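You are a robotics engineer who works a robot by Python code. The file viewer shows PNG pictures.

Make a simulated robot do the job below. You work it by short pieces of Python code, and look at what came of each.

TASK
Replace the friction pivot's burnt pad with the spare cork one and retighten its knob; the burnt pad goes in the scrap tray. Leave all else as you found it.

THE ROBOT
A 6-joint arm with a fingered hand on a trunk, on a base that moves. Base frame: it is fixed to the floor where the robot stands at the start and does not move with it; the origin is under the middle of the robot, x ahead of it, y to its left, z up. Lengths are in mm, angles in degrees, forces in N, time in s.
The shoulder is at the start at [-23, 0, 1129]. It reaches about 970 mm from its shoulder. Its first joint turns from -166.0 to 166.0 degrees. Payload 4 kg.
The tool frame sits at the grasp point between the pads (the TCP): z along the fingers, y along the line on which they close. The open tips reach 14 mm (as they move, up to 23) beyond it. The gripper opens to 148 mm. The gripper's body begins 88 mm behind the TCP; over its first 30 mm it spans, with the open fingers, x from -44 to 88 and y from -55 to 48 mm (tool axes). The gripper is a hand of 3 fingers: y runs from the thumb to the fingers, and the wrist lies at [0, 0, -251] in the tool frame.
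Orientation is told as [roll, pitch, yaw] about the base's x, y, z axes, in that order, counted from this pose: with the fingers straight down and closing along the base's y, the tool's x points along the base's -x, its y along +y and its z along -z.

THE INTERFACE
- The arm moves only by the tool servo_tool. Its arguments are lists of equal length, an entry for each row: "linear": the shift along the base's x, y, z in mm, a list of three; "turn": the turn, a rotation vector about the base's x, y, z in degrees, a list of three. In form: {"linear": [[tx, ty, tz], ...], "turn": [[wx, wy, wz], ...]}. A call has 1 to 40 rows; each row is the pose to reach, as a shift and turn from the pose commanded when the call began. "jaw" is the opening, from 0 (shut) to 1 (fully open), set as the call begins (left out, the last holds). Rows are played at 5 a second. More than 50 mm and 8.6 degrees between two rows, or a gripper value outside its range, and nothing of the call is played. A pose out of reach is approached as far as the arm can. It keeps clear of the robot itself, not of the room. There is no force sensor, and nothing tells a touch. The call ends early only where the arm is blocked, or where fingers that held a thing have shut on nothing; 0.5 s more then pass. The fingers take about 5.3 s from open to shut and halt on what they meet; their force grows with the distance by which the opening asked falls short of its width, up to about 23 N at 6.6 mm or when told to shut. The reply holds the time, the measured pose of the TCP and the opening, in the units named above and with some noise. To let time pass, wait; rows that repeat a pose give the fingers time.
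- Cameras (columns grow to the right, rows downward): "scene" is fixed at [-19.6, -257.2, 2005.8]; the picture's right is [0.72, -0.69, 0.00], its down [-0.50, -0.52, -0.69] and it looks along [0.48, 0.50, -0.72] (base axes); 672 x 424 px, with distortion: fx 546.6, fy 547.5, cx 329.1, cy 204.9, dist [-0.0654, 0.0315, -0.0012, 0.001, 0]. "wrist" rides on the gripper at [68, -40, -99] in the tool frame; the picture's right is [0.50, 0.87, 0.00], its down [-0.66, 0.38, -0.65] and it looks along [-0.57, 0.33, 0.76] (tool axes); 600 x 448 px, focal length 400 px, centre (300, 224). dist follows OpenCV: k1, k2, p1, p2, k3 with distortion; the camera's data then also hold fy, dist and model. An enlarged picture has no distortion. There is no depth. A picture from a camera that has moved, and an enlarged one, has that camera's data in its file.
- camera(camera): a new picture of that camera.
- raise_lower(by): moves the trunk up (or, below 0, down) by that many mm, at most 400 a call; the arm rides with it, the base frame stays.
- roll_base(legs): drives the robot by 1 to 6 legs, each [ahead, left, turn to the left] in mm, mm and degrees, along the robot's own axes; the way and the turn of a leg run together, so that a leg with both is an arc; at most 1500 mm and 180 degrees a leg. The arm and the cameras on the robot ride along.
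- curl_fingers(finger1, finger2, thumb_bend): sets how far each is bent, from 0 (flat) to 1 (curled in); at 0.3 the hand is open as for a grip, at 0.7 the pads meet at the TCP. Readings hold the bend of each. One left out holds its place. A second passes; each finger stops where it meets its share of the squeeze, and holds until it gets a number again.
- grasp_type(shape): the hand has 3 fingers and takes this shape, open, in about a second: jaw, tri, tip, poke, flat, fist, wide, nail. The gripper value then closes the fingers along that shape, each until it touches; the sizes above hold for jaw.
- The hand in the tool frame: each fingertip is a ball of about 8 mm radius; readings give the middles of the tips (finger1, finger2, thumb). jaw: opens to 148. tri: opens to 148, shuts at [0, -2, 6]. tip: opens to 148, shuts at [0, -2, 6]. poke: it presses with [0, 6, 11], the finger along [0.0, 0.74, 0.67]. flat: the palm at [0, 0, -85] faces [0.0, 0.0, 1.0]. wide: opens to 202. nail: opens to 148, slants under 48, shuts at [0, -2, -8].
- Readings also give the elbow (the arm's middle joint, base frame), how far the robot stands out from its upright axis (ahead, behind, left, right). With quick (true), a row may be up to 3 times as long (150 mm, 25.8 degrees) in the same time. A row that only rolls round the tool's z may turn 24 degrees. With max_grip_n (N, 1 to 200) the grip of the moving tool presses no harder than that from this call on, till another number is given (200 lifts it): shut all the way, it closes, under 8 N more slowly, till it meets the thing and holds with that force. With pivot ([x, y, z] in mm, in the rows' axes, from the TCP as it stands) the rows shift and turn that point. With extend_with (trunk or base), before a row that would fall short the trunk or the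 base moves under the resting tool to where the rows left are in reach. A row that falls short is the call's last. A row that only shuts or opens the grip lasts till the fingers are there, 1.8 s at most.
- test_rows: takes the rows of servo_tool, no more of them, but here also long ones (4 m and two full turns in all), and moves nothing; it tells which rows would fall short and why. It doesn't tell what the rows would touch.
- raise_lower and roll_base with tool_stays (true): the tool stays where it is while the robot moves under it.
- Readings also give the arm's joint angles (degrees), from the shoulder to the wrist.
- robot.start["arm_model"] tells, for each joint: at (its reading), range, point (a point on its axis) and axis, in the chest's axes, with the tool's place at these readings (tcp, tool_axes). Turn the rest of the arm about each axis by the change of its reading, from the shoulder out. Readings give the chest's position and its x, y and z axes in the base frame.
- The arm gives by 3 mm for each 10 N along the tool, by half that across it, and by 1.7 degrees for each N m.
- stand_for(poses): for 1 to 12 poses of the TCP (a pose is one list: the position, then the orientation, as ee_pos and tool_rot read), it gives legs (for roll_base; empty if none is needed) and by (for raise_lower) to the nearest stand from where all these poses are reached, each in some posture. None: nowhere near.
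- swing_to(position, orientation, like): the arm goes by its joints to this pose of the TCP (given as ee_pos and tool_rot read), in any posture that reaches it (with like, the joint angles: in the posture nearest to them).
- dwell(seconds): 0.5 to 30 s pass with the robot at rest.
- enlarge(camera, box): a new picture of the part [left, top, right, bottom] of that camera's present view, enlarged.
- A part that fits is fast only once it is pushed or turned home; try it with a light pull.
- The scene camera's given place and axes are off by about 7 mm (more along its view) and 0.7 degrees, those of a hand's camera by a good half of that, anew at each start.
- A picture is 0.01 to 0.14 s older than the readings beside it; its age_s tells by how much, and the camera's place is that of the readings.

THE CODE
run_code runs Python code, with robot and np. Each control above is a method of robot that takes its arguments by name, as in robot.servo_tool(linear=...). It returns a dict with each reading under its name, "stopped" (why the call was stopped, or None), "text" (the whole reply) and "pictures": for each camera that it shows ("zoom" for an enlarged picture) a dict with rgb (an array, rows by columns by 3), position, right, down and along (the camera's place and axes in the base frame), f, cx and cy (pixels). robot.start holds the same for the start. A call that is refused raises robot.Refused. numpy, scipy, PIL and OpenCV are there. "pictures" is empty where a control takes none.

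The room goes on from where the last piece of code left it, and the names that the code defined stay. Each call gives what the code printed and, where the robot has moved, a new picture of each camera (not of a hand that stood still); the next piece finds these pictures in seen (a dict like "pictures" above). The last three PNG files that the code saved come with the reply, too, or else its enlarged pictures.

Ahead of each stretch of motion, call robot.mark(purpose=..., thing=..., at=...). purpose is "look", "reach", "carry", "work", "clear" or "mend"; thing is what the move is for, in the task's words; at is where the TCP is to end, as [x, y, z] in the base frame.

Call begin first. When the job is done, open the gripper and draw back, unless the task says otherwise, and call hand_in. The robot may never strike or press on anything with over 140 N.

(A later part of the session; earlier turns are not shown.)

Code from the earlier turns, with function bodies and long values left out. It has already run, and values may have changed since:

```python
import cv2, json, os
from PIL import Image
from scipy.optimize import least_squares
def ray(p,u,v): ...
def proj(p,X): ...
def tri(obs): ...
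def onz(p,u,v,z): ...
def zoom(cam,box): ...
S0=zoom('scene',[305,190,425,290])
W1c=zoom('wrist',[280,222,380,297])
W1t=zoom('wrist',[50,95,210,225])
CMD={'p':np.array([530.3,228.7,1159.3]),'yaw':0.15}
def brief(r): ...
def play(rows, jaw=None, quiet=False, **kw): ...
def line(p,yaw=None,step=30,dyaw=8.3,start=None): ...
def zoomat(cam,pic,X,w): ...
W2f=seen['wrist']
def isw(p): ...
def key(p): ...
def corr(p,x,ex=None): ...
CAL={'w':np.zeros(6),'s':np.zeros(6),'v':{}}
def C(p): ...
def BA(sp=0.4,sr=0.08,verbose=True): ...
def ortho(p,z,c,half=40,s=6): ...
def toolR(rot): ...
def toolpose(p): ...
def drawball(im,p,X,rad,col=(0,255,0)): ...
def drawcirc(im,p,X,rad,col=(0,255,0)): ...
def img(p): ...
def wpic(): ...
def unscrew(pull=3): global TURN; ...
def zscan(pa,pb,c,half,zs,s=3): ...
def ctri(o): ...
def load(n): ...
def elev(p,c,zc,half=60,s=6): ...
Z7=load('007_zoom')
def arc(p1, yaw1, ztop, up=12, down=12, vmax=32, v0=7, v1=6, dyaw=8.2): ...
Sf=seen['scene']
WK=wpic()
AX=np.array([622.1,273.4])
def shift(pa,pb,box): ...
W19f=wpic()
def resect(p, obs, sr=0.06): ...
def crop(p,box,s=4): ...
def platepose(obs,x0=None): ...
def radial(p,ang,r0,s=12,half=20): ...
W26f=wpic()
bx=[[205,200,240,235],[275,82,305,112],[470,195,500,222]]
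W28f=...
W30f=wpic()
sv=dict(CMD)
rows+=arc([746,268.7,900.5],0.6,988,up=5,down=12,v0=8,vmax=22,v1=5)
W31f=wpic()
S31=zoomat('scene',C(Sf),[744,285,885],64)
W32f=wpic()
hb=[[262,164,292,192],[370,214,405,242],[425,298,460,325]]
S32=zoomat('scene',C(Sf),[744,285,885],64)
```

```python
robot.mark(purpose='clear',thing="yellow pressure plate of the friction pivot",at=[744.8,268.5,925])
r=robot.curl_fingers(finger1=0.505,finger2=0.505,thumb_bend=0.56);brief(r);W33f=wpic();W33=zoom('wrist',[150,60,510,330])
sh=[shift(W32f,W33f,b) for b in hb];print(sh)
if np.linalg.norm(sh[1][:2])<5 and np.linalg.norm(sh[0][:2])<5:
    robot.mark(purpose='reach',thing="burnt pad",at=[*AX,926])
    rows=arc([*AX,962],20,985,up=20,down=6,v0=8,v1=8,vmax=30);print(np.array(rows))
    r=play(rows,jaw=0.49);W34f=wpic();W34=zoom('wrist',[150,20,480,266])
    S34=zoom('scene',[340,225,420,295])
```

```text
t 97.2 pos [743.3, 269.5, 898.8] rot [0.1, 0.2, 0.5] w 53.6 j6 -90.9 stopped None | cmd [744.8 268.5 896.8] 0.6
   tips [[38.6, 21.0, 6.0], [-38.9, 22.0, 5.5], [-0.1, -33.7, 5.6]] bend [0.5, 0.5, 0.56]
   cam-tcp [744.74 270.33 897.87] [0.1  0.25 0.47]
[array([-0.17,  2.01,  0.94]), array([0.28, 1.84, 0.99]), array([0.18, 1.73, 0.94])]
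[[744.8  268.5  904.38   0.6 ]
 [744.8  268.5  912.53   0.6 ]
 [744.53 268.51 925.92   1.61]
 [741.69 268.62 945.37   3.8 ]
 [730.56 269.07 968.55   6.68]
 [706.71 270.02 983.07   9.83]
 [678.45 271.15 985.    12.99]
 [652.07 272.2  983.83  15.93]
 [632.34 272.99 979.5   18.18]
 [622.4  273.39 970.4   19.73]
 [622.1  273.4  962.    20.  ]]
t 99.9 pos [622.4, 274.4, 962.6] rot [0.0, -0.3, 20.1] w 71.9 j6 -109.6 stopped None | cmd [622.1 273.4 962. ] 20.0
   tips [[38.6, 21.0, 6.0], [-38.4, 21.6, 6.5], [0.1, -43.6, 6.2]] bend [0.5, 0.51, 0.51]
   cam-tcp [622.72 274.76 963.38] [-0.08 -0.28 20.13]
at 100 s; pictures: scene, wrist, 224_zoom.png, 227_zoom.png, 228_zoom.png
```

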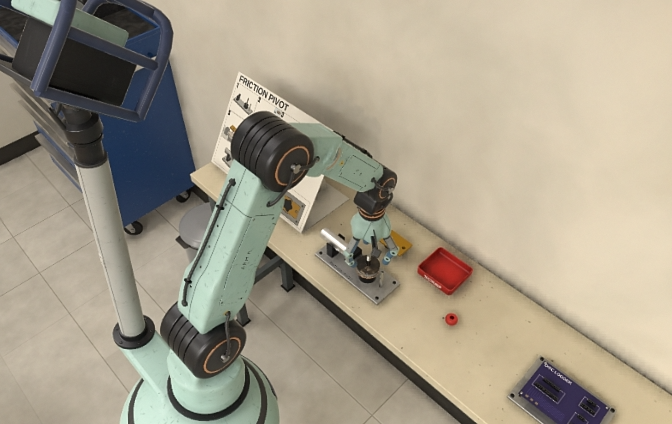

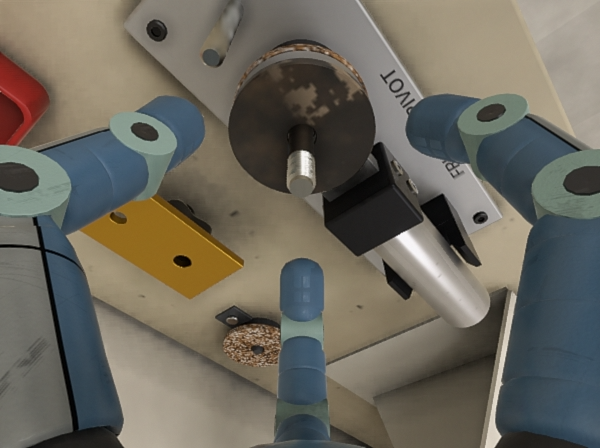

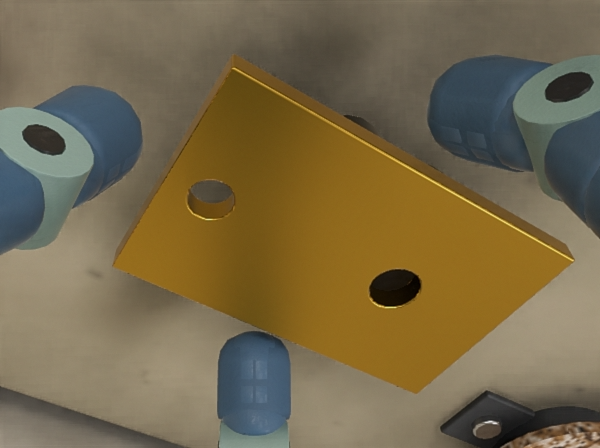

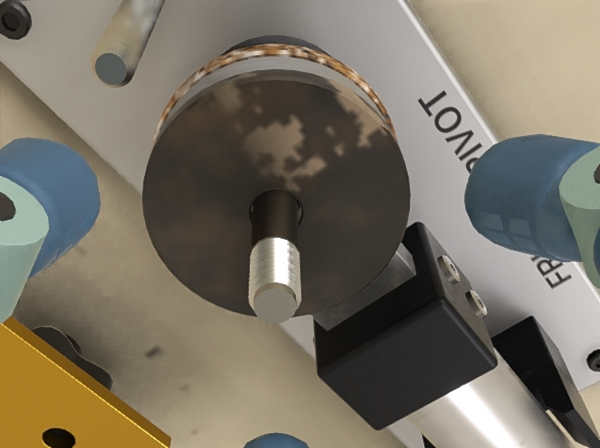

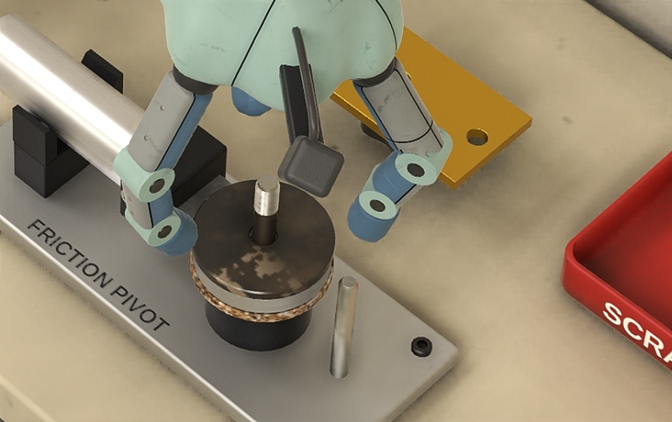

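```python
t34=resect(W34f,[(W34,'pin',110.5,68.5),(W34,'stud',274,305.5),(W34f,'sB',156,31),(W34f,'sC',481,218),(W34f,'spin',258,351),(W34f,'hscr',232,321)])
Z=zoom('wrist',[205,30,415,215]);a=img(Z)
Zs=zoom('scene',[350,250,395,288]);b=img(Zs);c=img(Z7)
for im,p in ((a,Z),(b,Zs),(c,Z7)):
    for z,rr,col in [(913.3,29.5,(0,255,0)),(908.3,29.5,(255,255,0)),(898.3,29.5,(0,255,255))]:
        drawcirc(im,C(p),[622,273.5,z],rr,col)
Image.fromarray(cv2.resize(np.hstack([a,c]),None,fx=1.6,fy=1.6)).save('a.png');Image.fromarray(np.vstack([b,img(Zs)])).save('b.png')
o=ortho(C(W34f),921.3,[622,273.5],70,6)
for ang in (-70,50,170):
    for rr in (37,43,50): cv2.circle(o,(int(420-6*rr*np.sin(np.radians(ang))),int(420-6*rr*np.cos(np.radians(ang)))),53,(0,255,0),1)
Image.fromarray(o).save('c.png')
```

```text
resect [-1.2  -0.78 -1.29 -0.02  0.01 -0.02] tcp [621.53 273.93 962.07] res [-0.6   0.51  0.8  -0.04  0.33 -1.07 -0.53  0.16 -0.64 -0.46 -0.06 -0.13]
at 100 s; pictures: a.png, b.png, c.png
```

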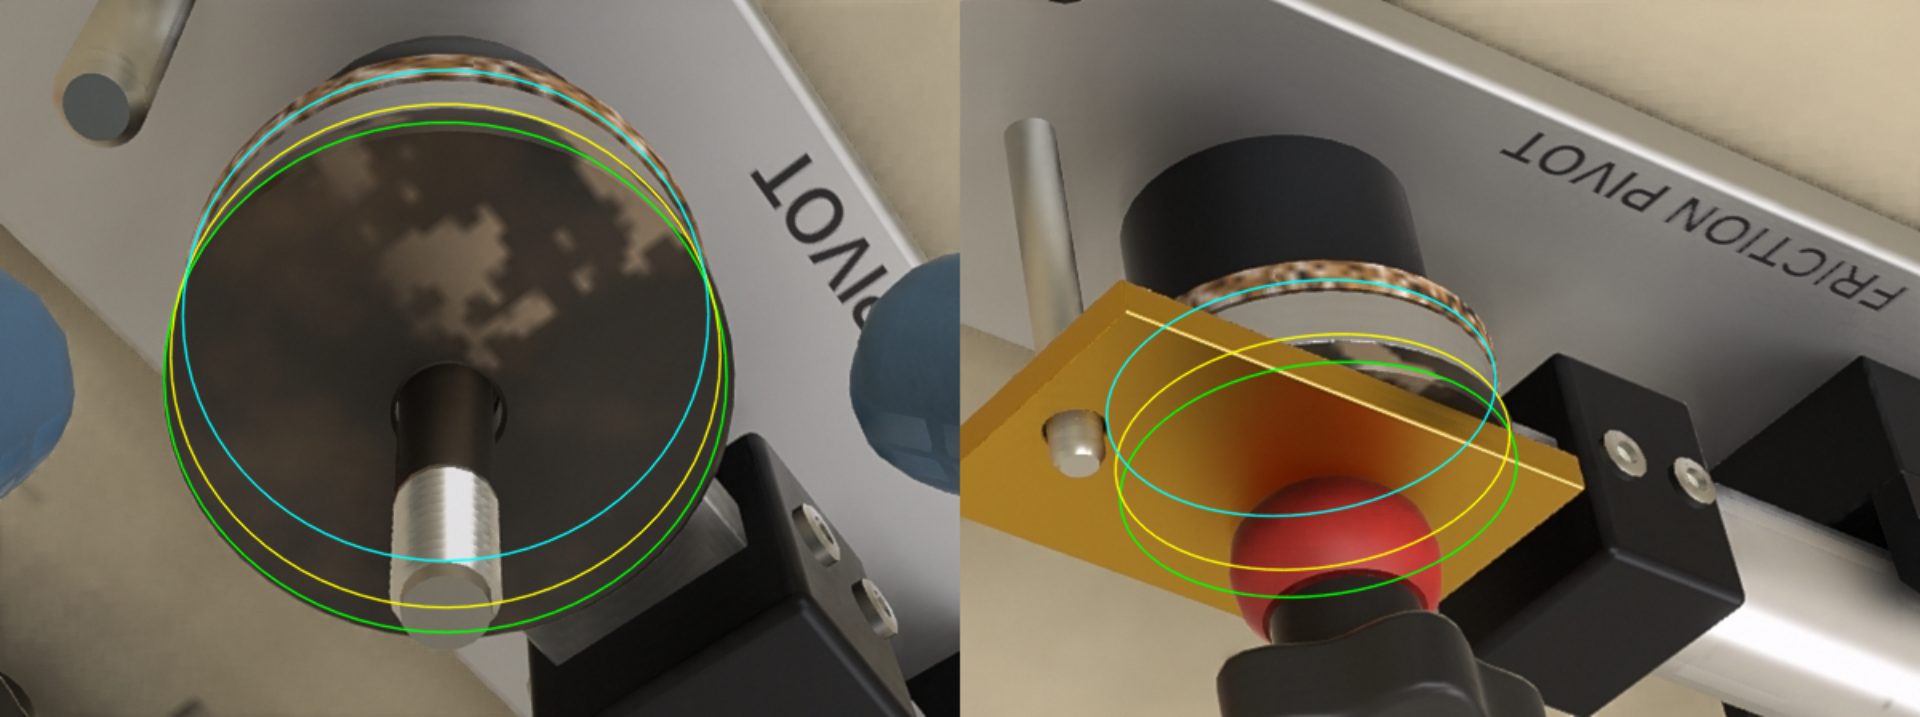

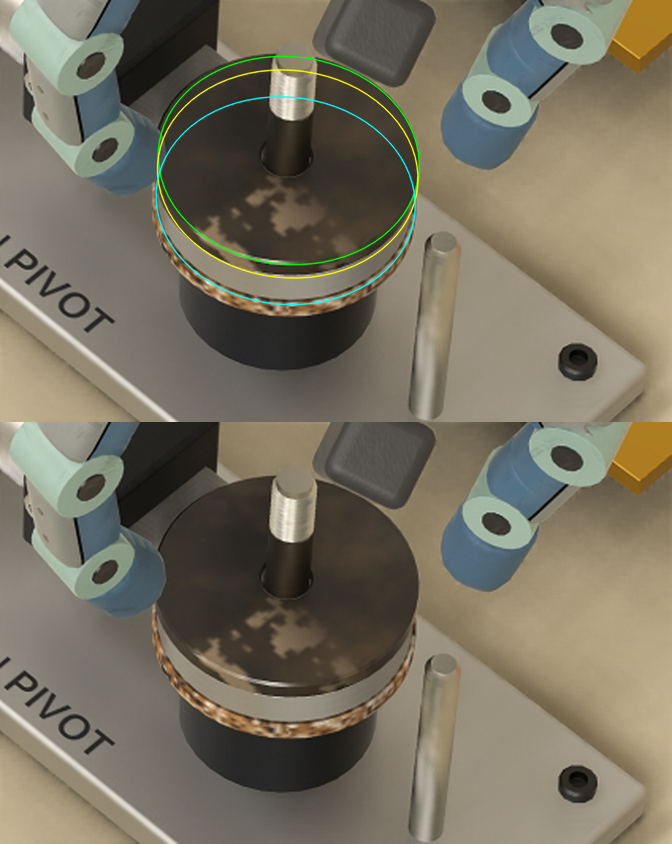

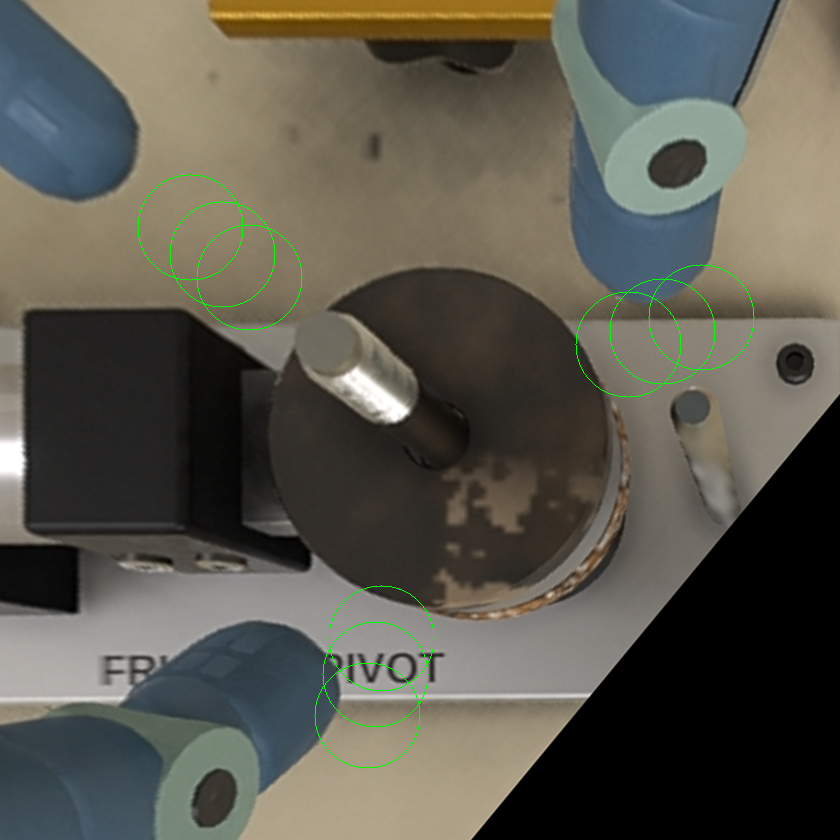

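```python
r=play([[622.9,273.2,z,20] for z in (953,944,936,930,925.6)],max_grip_n=10);W35f=wpic();W35=zoom('wrist',[150,60,480,306])
S35=zoom('scene',[345,238,405,292])
```

```text
t 101.4 pos [622.9, 272.7, 927.3] rot [-0.1, -0.2, 20.0] w 71.9 j6 -109.8 stopped None | cmd [622.9 273.2 925.6] 20.0
   tips [[38.6, 21.0, 6.0], [-38.4, 21.6, 6.5], [0.1, -43.6, 6.2]] bend [0.5, 0.51, 0.51]
   cam-tcp [622.58 271.77 926.31] [-0.06 -0.21 20.05]
at 101 s; pictures: scene, wrist, 234_zoom.png, 235_zoom.png
```

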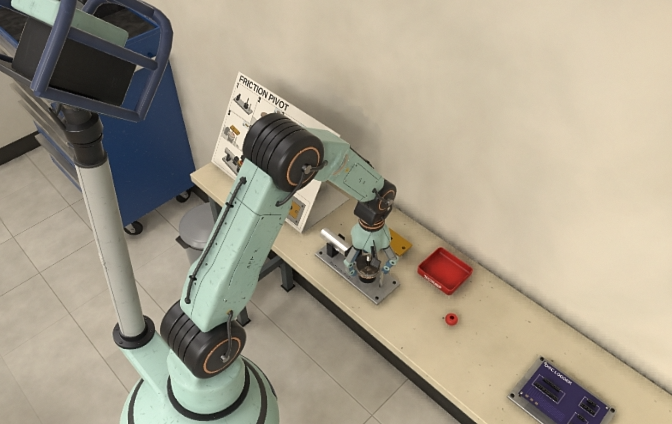

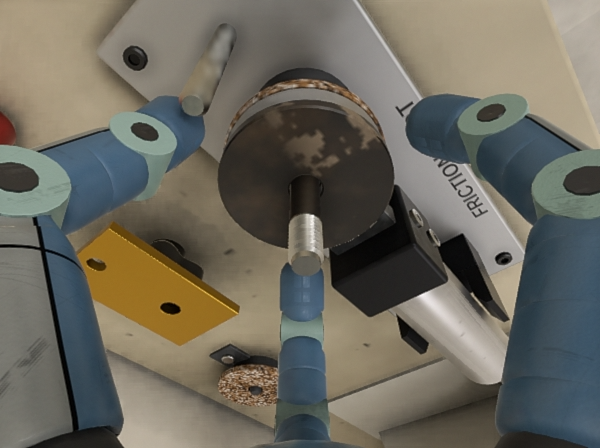

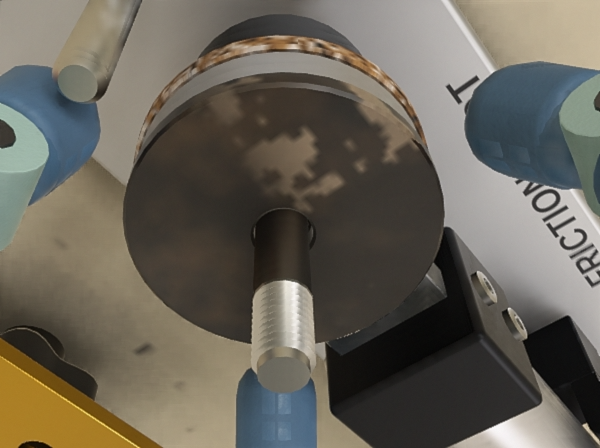

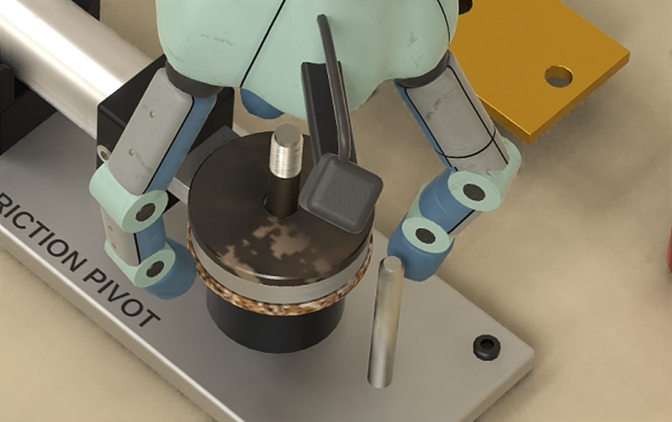

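```python
t35=resect(W35f,[(W35,'pin',77.5,83),(W35,'stud',284,374),(W35f,'sB',135,58.5),(W35f,'sC',503.5,259),(W35f,'spin',256,392),(W35f,'hscr',228,360)])
tgt=np.array([622,273.5,925.6]);d=np.clip(tgt-t35,-1.5,1.5);print(d)
if np.linalg.norm(d)>0.8: r=play([[*(CMD['p']+d),20]])
r=play([[*CMD['p'],20]],jaw=0);W36f=wpic();W36=zoom('wrist',[150,60,480,306])
S36=zoom('scene',[345,238,405,292])
```

```text
resect [-0.2   1.    0.17 -0.02  0.01 -0.  ] tcp [622.36 272.74 926.45] res [ 0.01  0.32  0.06  0.02 -0.22 -0.39  0.39 -0.13 -0.35 -0.79 -0.04 -0.02]
[-0.36  0.76 -0.85]
t 101.8 pos [624.1, 273.9, 925.8] rot [-0.1, -0.2, 20.0] w 71.9 j6 -109.7 stopped None | cmd [622.54 273.96 924.75] 20.0
   tips [[38.6, 21.0, 6.0], [-38.4, 21.6, 6.5], [0.1, -43.6, 6.2]] bend [0.5, 0.51, 0.51]
t 103.3 pos [624.2, 273.7, 925.9] rot [-0.1, -0.2, 20.0] w 53.3 j6 -109.7 stopped None | cmd [622.54 273.96 924.75] 20.0
   tips [[31.0, 17.6, 6.4], [-30.0, 17.5, 6.4], [-0.2, -33.1, 5.6]] bend [0.55, 0.56, 0.56]
   cam-tcp [623.62 274.   925.13] [-0.04 -0.22 20.02]
at 103 s; pictures: scene, wrist, 240_zoom.png, 241_zoom.png
```

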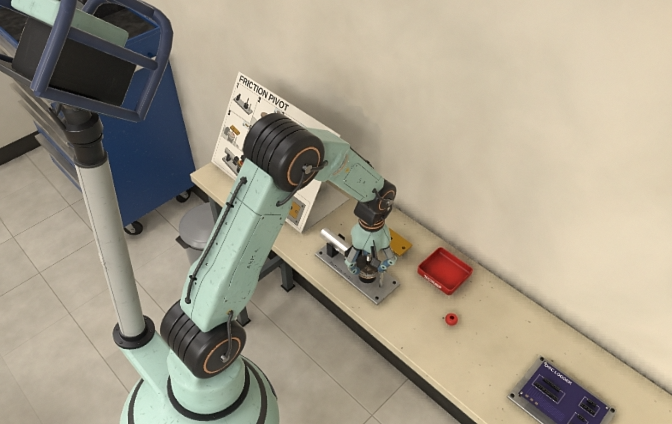

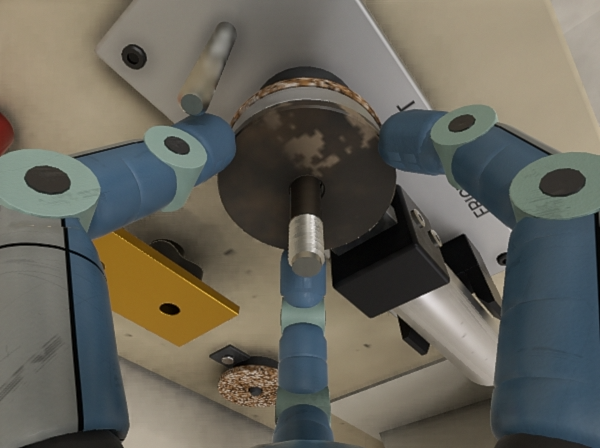

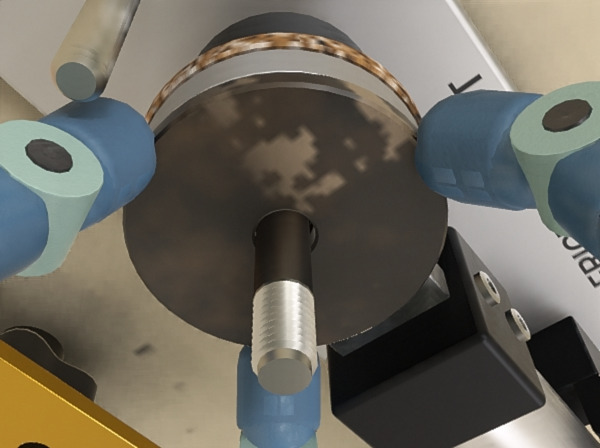

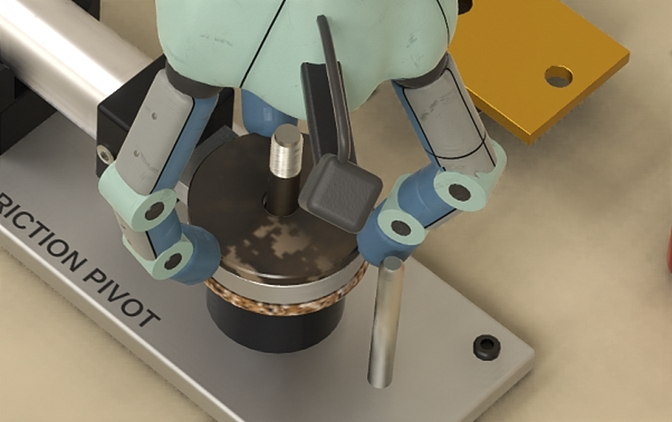

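```python
robot.mark(purpose='carry',thing="burnt pad",at=[772,146,880])
r=play([[622.3,273.7,927.5,20],[622.1,273.5,930.5,20],[622.0,273.4,934,20]]);W37f=wpic();W37=zoom('wrist',[150,60,480,306])
S37=zoom('scene',[345,238,405,292])
print(shift(W36f,W37f,[280,125,340,170]),shift(S36,S37,[85,0,150,60]))
for uv in [(137,70),(485,215),(402,420),(80,300)]: print(onz(C(W1t),*uv,876))
print(ctri([(W1t,482,222),(S34,570,248)]),ctri([(W1t,137,73),(W2f,472,196)]))
```

```text
t 104.2 pos [623.1, 273.2, 934.4] rot [-0.1, -0.3, 20.0] w 53.6 j6 -109.7 stopped None | cmd [622.  273.4 934. ] 20.0
   tips [[31.0, 17.6, 6.4], [-30.0, 17.5, 6.4], [-0.8, -33.8, 5.8]] bend [0.55, 0.56, 0.56]
   cam-tcp [622.58 274.   934.81] [-0.07 -0.22 19.98]
Traceback (most recent call last):
  File "code58", line 5, in <module>
    print(shift(W36f,W37f,[280,125,340,170]),shift(S36,S37,[85,0,150,60]))
                                             ~~~~~^^^^^^^^^^^^^^^^^^^^^^^
  File "code37", line 5, in shift
    m=12;res=cv2.matchTemplate(B[t-m:b+m,l-m:r_+m],A[t:b,l:r_],cv2.TM_CCOEFF_NORMED)
             ~~~~~~~~~~~~~~~~~^^^^^^^^^^^^^^^^^^^^^^^^^^^^^^^^^^^^^^^^^^^^^^^^^^^^^^
cv2.error: OpenCV(4.12.0) /io/opencv/modules/imgproc/src/templmatch.cpp:1179: error: (-215:Assertion failed) _img.size().height <= _templ.size().height && _img.size().width <= _templ.size().width in function 'matchTemplate'
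at 104 s; pictures: scene, wrist, 245_zoom.png, 246_zoom.png
```

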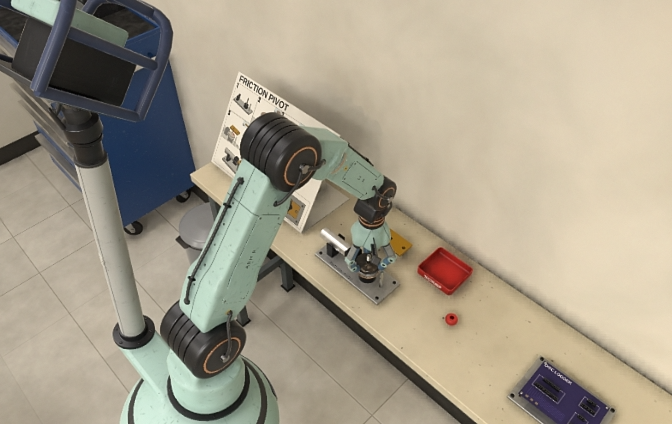

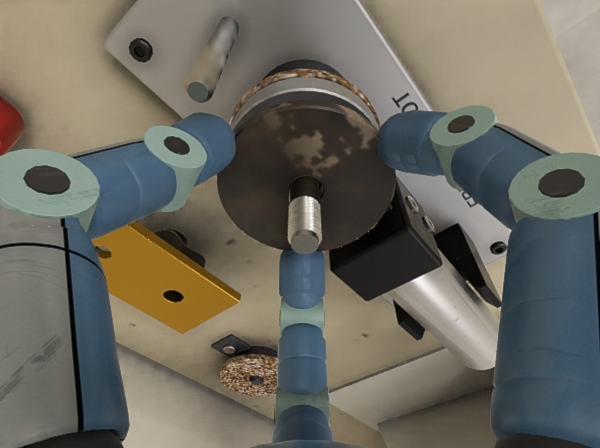

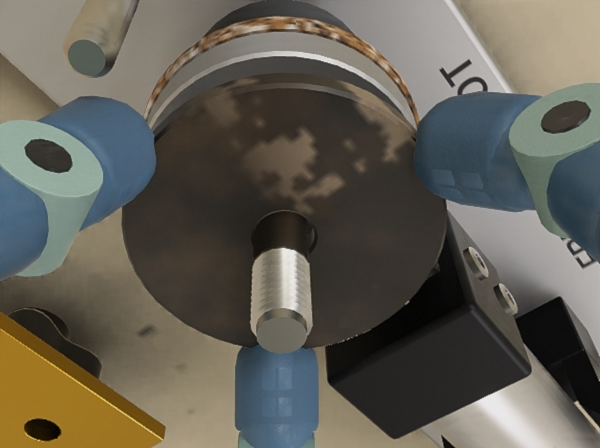

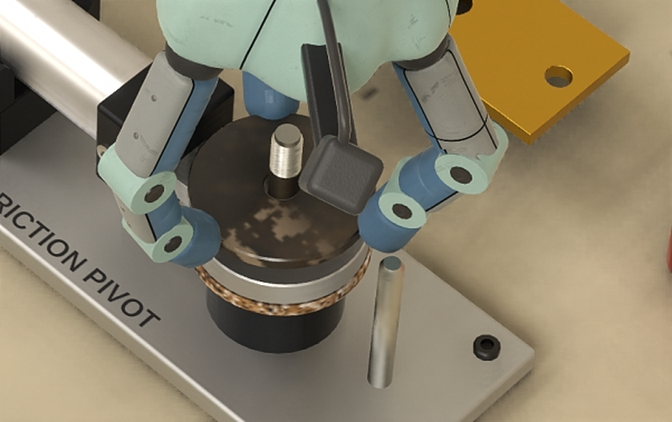

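```python
print(ctri([(W1t,482,222),(S34,570,248)]),ctri([(W1t,137,73),(W2f,472,196)]))
St=zoom('scene',[405,235,485,305])
Image.fromarray(np.vstack([np.hstack([ortho(C(p),z,[772,146],75,4) for p in (W1t,W2f,St)]) for z in (877,855.5)])).save('a.png')
```

```text
(array([730.82, 195.05, 877.77]), [1.32, 1.32]) (array([730.34,  90.29, 875.56]), [2.76, 2.76])
at 104 s; pictures: a.png
```

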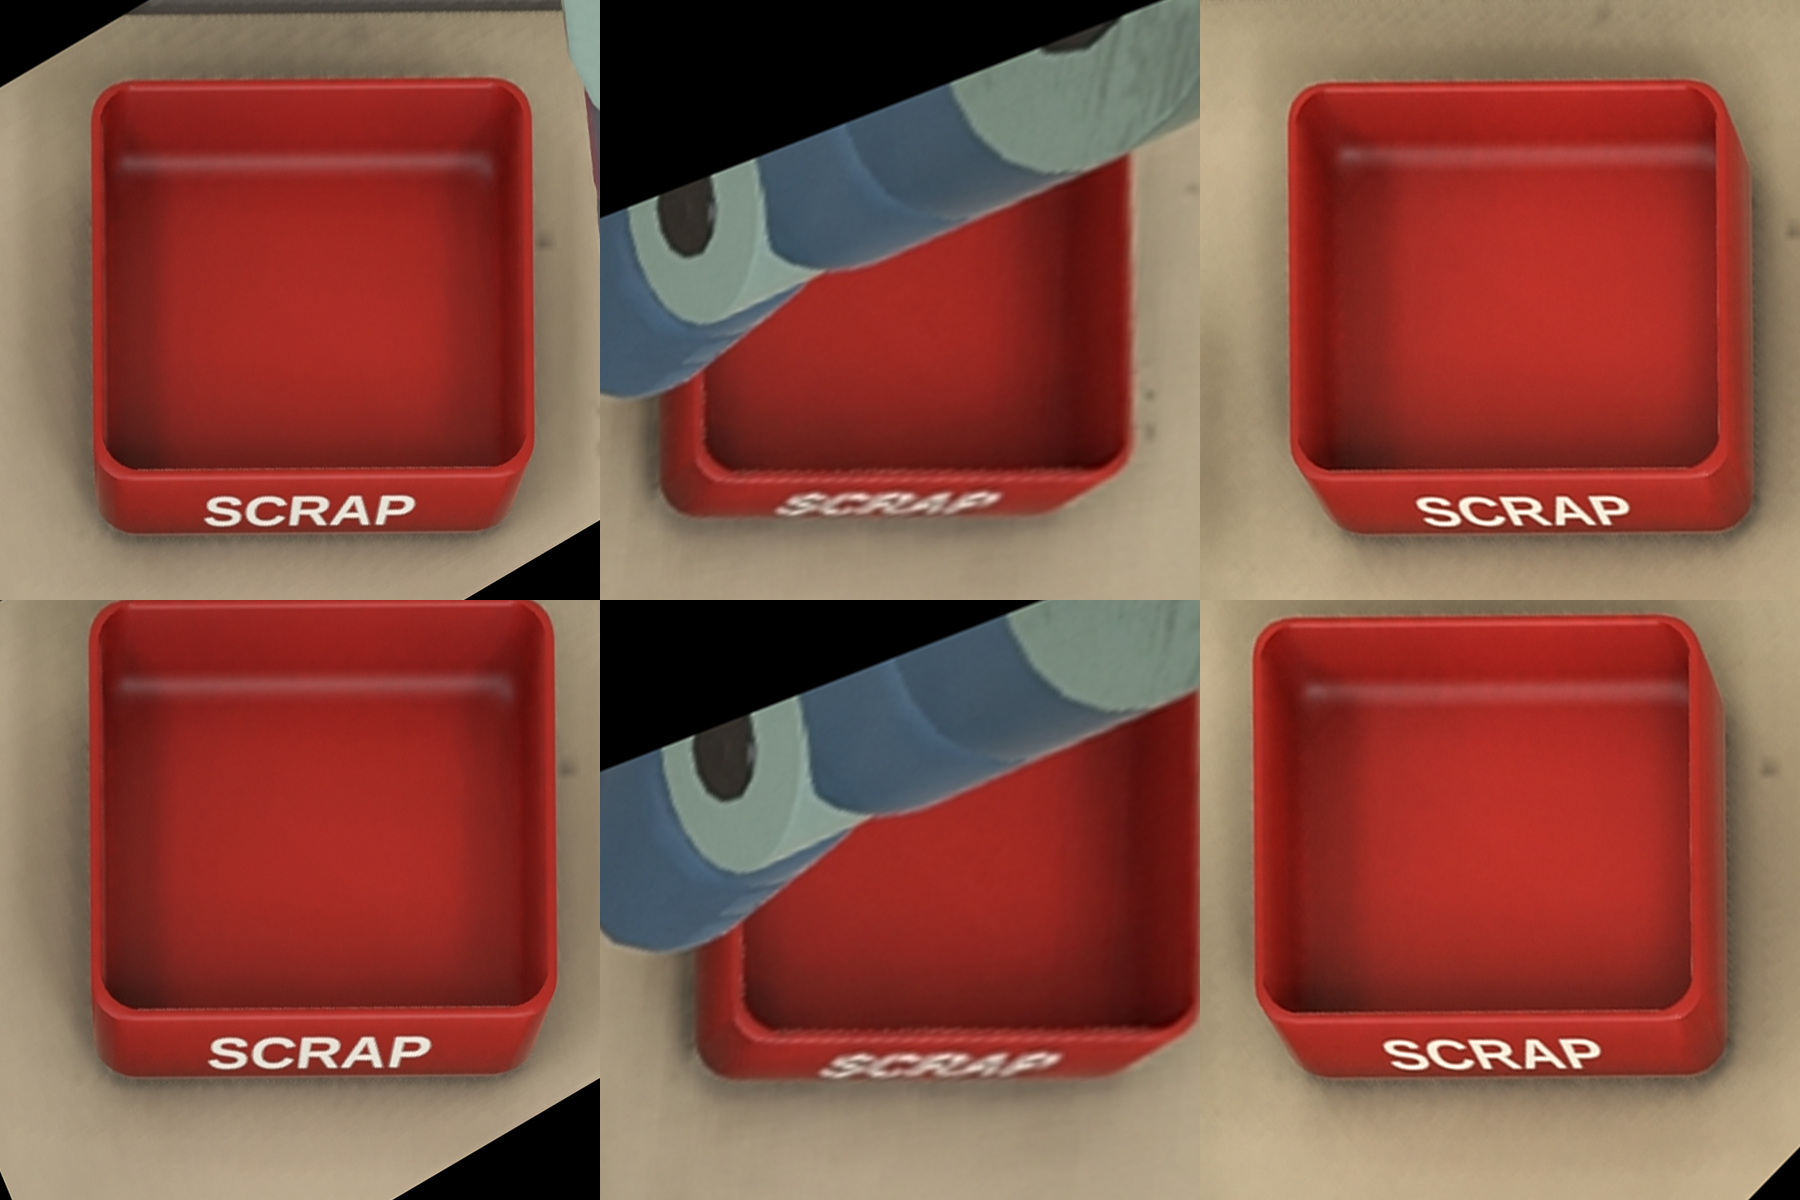

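```python
rows=[[622.1,273.1,z,20] for z in (939,946,954,963,972)]
sv=dict(CMD);CMD['p']=np.array(rows[-1][:3]);rows+=arc([787,143,885],30,988,up=4,down=22,v0=9,vmax=30,v1=7);CMD.update(sv)
print(np.array(rows))
r=play(rows);W38f=wpic()
S38=zoom('scene',[405,235,485,305])
```

```text
[[622.1  273.1  939.    20.  ]
 [622.1  273.1  946.    20.  ]
 [622.1  273.1  954.    20.  ]
 [622.1  273.1  963.    20.  ]
 [622.1  273.1  972.    20.  ]
 [624.92 270.87 981.35  20.25]
 [637.91 260.63 986.13  20.89]
 [656.8  245.72 987.87  21.78]
 [679.81 227.57 988.    22.87]
 [703.05 209.23 988.    23.96]
 [726.3  190.89 988.    25.06]
 [749.54 172.56 987.61  26.16]
 [770.54 155.99 976.14  27.25]
 [782.38 146.64 951.29  28.34]
 [786.21 143.62 927.34  29.25]
 [786.98 143.01 909.7   29.9 ]
 [787.   143.   898.84  30.  ]
 [787.   143.   891.91  30.  ]
 [787.   143.   885.    30.  ]]
t 108.3 pos [786.9, 142.5, 885.0] rot [0.2, 0.0, 29.8] w 53.6 j6 -132.9 stopped None | cmd [787. 143. 885.] 30.0
   tips [[31.0, 17.6, 6.4], [-30.0, 17.5, 6.4], [-0.3, -32.9, 5.4]] bend [0.55, 0.56, 0.56]
   cam-tcp [787.09 143.9  884.67] [ 0.24 -0.09 29.95]
at 108 s; pictures: scene, wrist, 251_zoom.png
```

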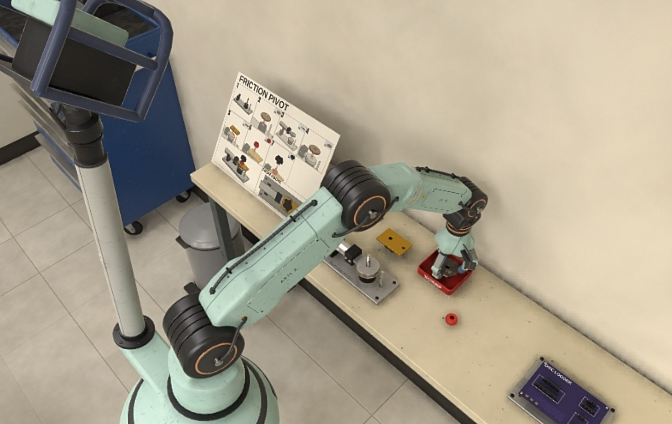

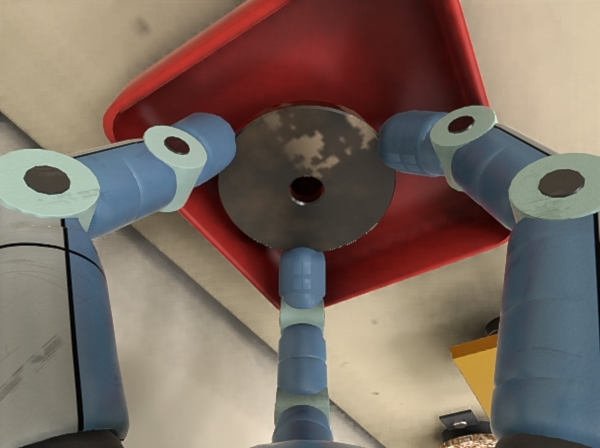

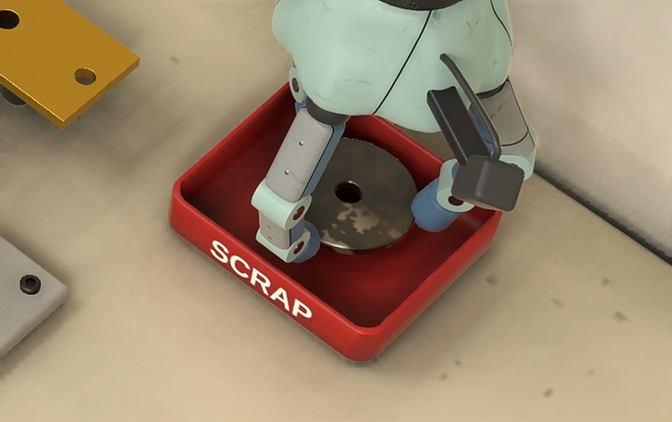

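```python
r=play([[786.5,143,879.5,30]])
robot.mark(purpose='clear',thing="burnt pad",at=[786.5,143,905])
r=play([[*CMD['p'],30]],jaw=0.42);W39f=wpic()
S39=zoom('scene',[405,235,485,305]);Image.fromarray(img(S39)).save('a.png')
SP=np.array([796.5,425.9])
Image.fromarray(np.hstack([ortho(C(p),867.5,SP,45,5) for p in (W1c,S0,W19f,WK)])).save('b.png')
Z10=load('010_zoom');Image.fromarray(np.hstack([elev(Z10,SP,865,45,6),elev(W26f,SP,865,45,6)])).save('c.png')
o,d=ray(C(Sf),340,135);print(o+d*(500-o[1])/d[1])
print(onz(C(W19f),100,322,853.3),onz(C(W19f),480,412,853.3))
```

```text
t 109.0 pos [788.1, 144.1, 881.4] rot [0.2, -0.1, 29.8] w 53.6 j6 -132.8 stopped None | cmd [786.5 143.  879.5] 30.0
   tips [[30.2, 18.0, 6.5], [-30.0, 17.5, 6.4], [-0.3, -32.9, 5.4]] bend [0.55, 0.56, 0.56]
t 110.0 pos [788.0, 144.0, 881.2] rot [0.2, -0.1, 29.8] w 61.0 j6 -132.8 stopped None | cmd [786.5 143.  879.5] 30.0
   tips [[32.3, 20.0, 5.8], [-32.7, 19.5, 6.5], [0.5, -37.9, 5.4]] bend [0.54, 0.54, 0.54]
   cam-tcp [786.76 143.71 879.26] [ 0.12 -0.07 29.94]
elev angle 28.30190593776091
elev angle 26.29611603872572
[ 744.21  500.   1126.1 ]
[866.51 195.71 853.3 ] [824.58 580.02 853.3 ]
at 110 s; pictures: scene, wrist, a.png, b.png, c.png
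```

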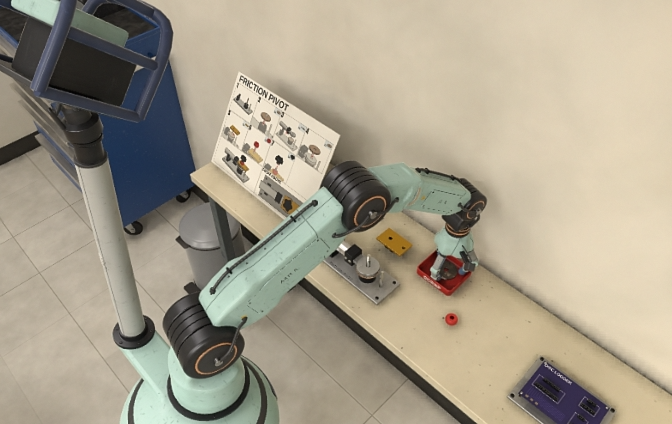

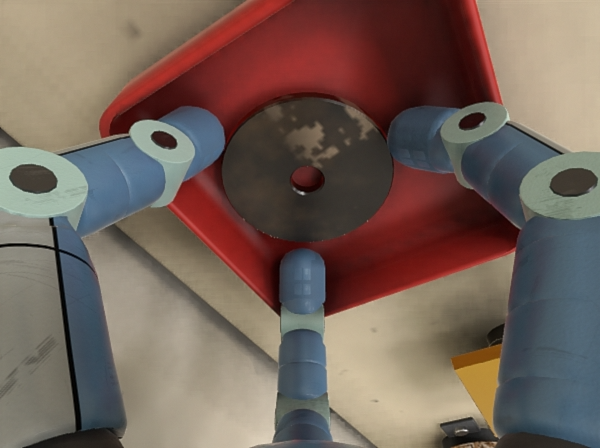

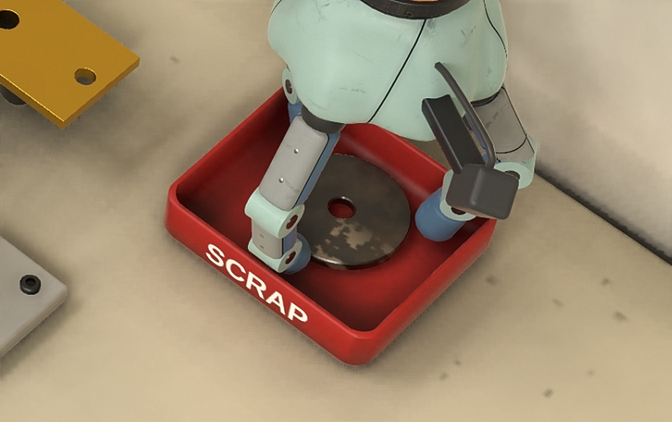

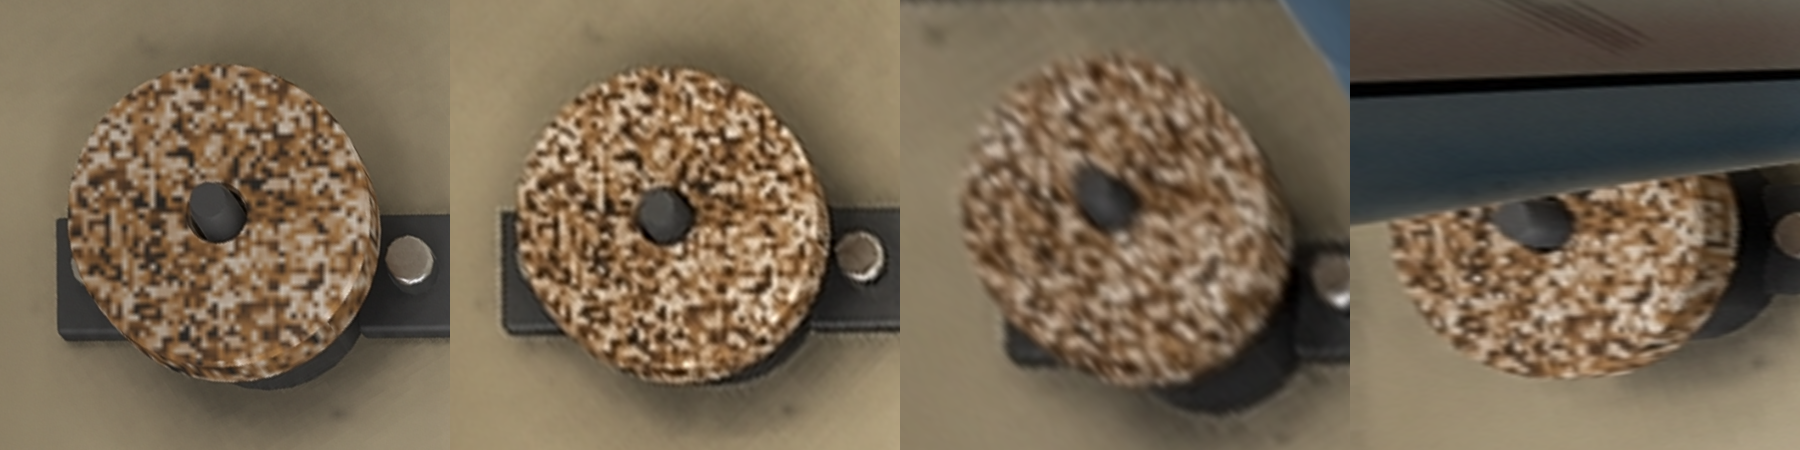

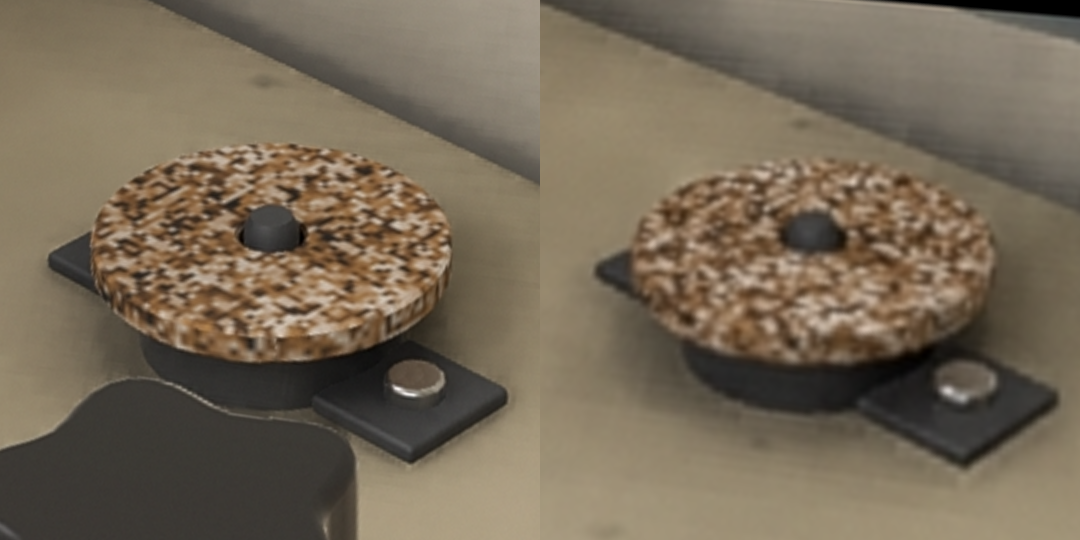

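```python
r=play([[786.8,143,888,30],[786.8,143,902,30]],quiet=True)
robot.mark(purpose='reach',thing="spare cork pad",at=[796.3,425.8,883])
rows=arc([796.3,425.8,905],20,940,up=1,down=8,v0=14,v1=8,vmax=34);print(np.array(rows))
print(robot.test_rows(linear=[(q[:3]-CMD['p']).tolist() for q in rows],turn=[[0,0,q[3]-CMD['yaw']] for q in rows])['text'])
r=play(rows,jaw=0.49);W40f=wpic();W40=zoom('wrist',[150,40,480,286])
S40=zoom('scene',[320,100,440,250])
```

```text
[[786.89 145.8  917.8   29.52]
 [787.41 161.28 933.36  28.81]
 [788.35 189.08 939.73  27.9 ]
 [789.43 221.26 940.    26.88]
 [790.51 253.45 940.    25.87]
 [791.59 285.65 940.    24.85]
 [792.67 317.84 940.    23.83]
 [793.75 350.03 940.    22.81]
 [794.8  381.22 939.73  21.82]
 [795.65 406.31 935.58  21.02]
 [796.18 422.11 925.17  20.41]
 [796.3  425.8  912.98  20.  ]
 [796.3  425.8  905.    20.  ]]
every row is in reach
fingertips at the last pose, as now bent (base frame): [[758.0, 433.0, 900.0], [821.0, 455.0, 900.0], [810.0, 390.0, 900.0]]
t 113.9 pos [797.9, 427.4, 905.5] rot [0.0, -0.1, 19.8] w 72.6 j6 -94.7 stopped None | cmd [796.3 425.8 905. ] 20.0
   tips [[38.3, 22.3, 6.4], [-38.3, 22.3, 6.0], [-0.1, -43.8, 6.1]] bend [0.51, 0.51, 0.5]
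   cam-tcp [797.22 426.25 905.85] [-0.11  0.06 19.83]
at 114 s; pictures: scene, wrist, 262_zoom.png, 263_zoom.png
```

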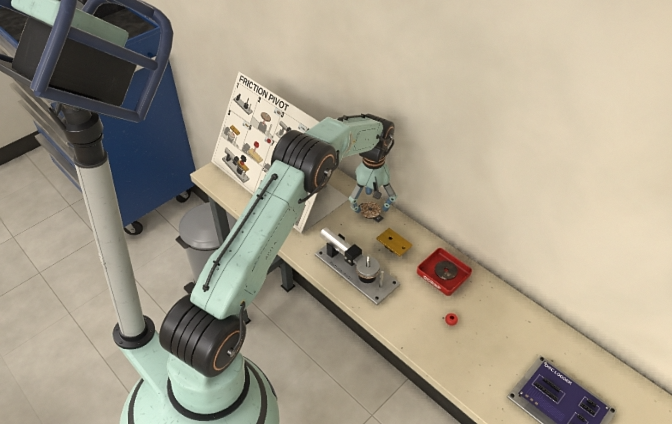

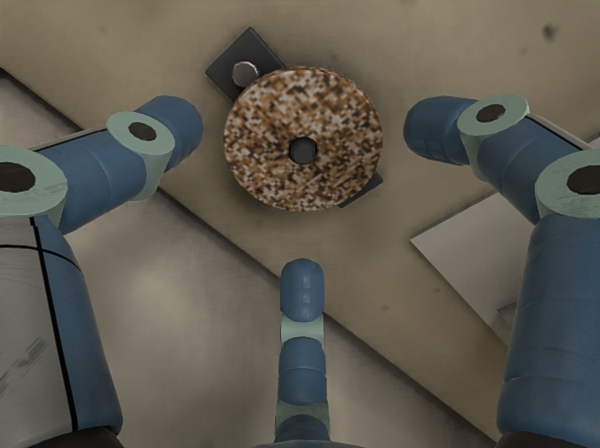

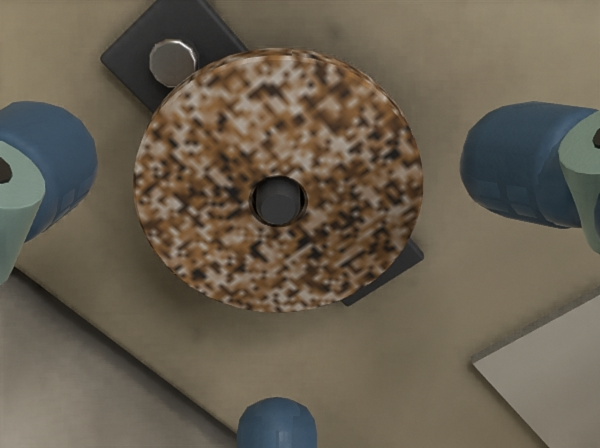

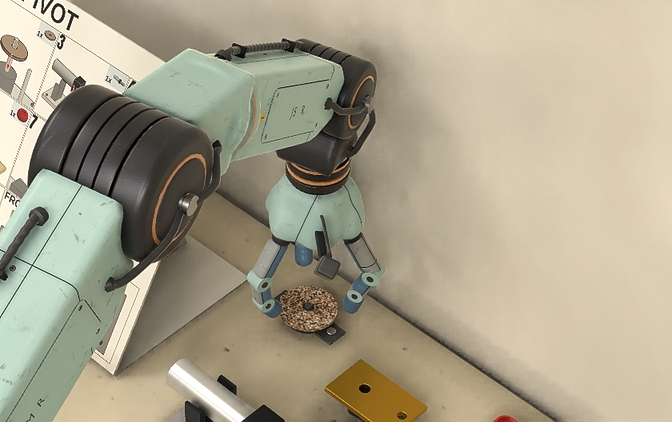

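```python
def circz(p,pts,z):
    P=np.array([onz(p,u,v,z)[:2] for u,v in pts])
    s=least_squares(lambda x:np.linalg.norm(P-x[:2],axis=1)-x[2],[*P.mean(0),30]);return s.x,np.abs(s.fun).max()
def toolcam(p):
    # camera in a hand-fixed frame whose axes match the base's at the hand's yaw, origin at the TCP
    t,R=toolpose(p);q=corr(p,CAL['w']);q['position']=q['position']-t;return q
b35=[(123,215),(444.5,210),(140,277),(175,312),(225,336),(350,333),(400,301),(430,262),(283,88)]
print(circz(C(W35),b35,913.6))
s40=[(134,190),(423.5,188),(145,240),(180,283),(230,306),(280,312.5),(330,304),(385,272),(411,238),(278,57)]
for z in (-33,-34,-35,-36): print(z,circz(toolcam(W40),s40,z))
t40=resect(W40f,[(W40,'spin',279,209),(W40,'hscr',173,64)])
a=img(W40);x,_=circz(toolcam(W40),s40,-35);drawcirc(a,toolcam(W40),[x[0],x[1],-35],x[2]);drawcirc(a,toolcam(W40),[x[0],x[1],-35],5.8)
Image.fromarray(cv2.resize(a,None,fx=2,fy=2)).save('a.png')
```

```text
(array([622.21, 274.03,  29.65]), np.float64(0.626728674510737))
-33 (array([-1.54, -1.53, 29.85]), np.float64(0.5232300899850628))
-34 (array([-1.18, -1.07, 30.07]), np.float64(0.5271840083481223))
-35 (array([-0.81, -0.62, 30.3 ]), np.float64(0.5311378994722027))
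-36 (array([-0.44, -0.16, 30.53]), np.float64(0.5350917756942799))
resect [ 0.29  0.21 -1.88  0.    0.   -0.  ] tcp [797.51 426.46 903.96] res [-0.32 -0.    0.3  -0.02]
at 114 s; pictures: a.png
```

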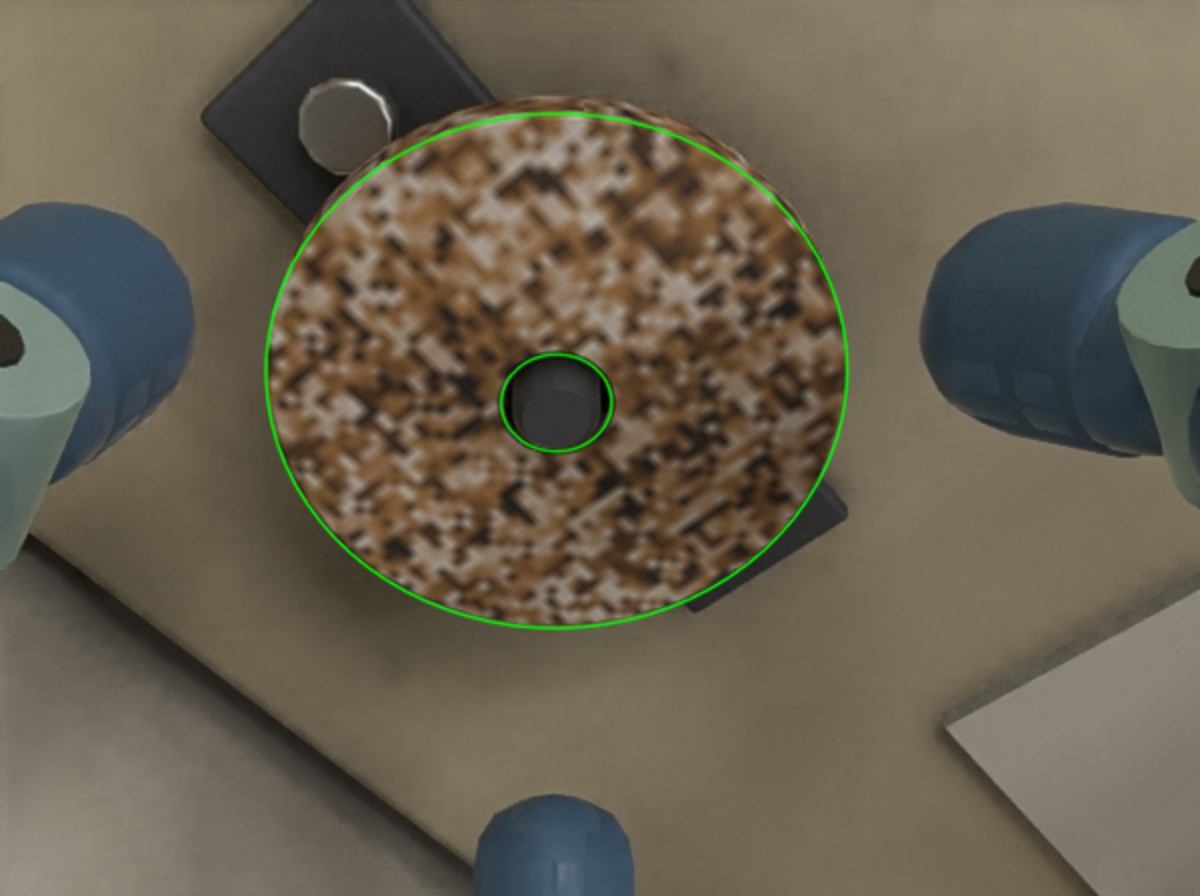

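```python
r=play([[795.3,424.9,z,20] for z in (896,888.5,883)]);W41f=wpic();W41=zoom('wrist',[150,60,480,306])
Image.fromarray(np.hstack([img(W41),img(W37)])).save('a.png')
```

```text
t 114.7 pos [795.4, 425.6, 883.1] rot [0.0, 0.0, 19.8] w 72.6 j6 -94.8 stopped None | cmd [795.3 424.9 883. ] 20.0
   tips [[38.3, 22.3, 6.4], [-38.3, 22.3, 6.0], [-0.1, -43.8, 6.1]] bend [0.51, 0.51, 0.5]
   cam-tcp [795.06 425.28 882.31] [-0.02  0.07 19.72]
at 115 s; pictures: scene, wrist, a.png
```

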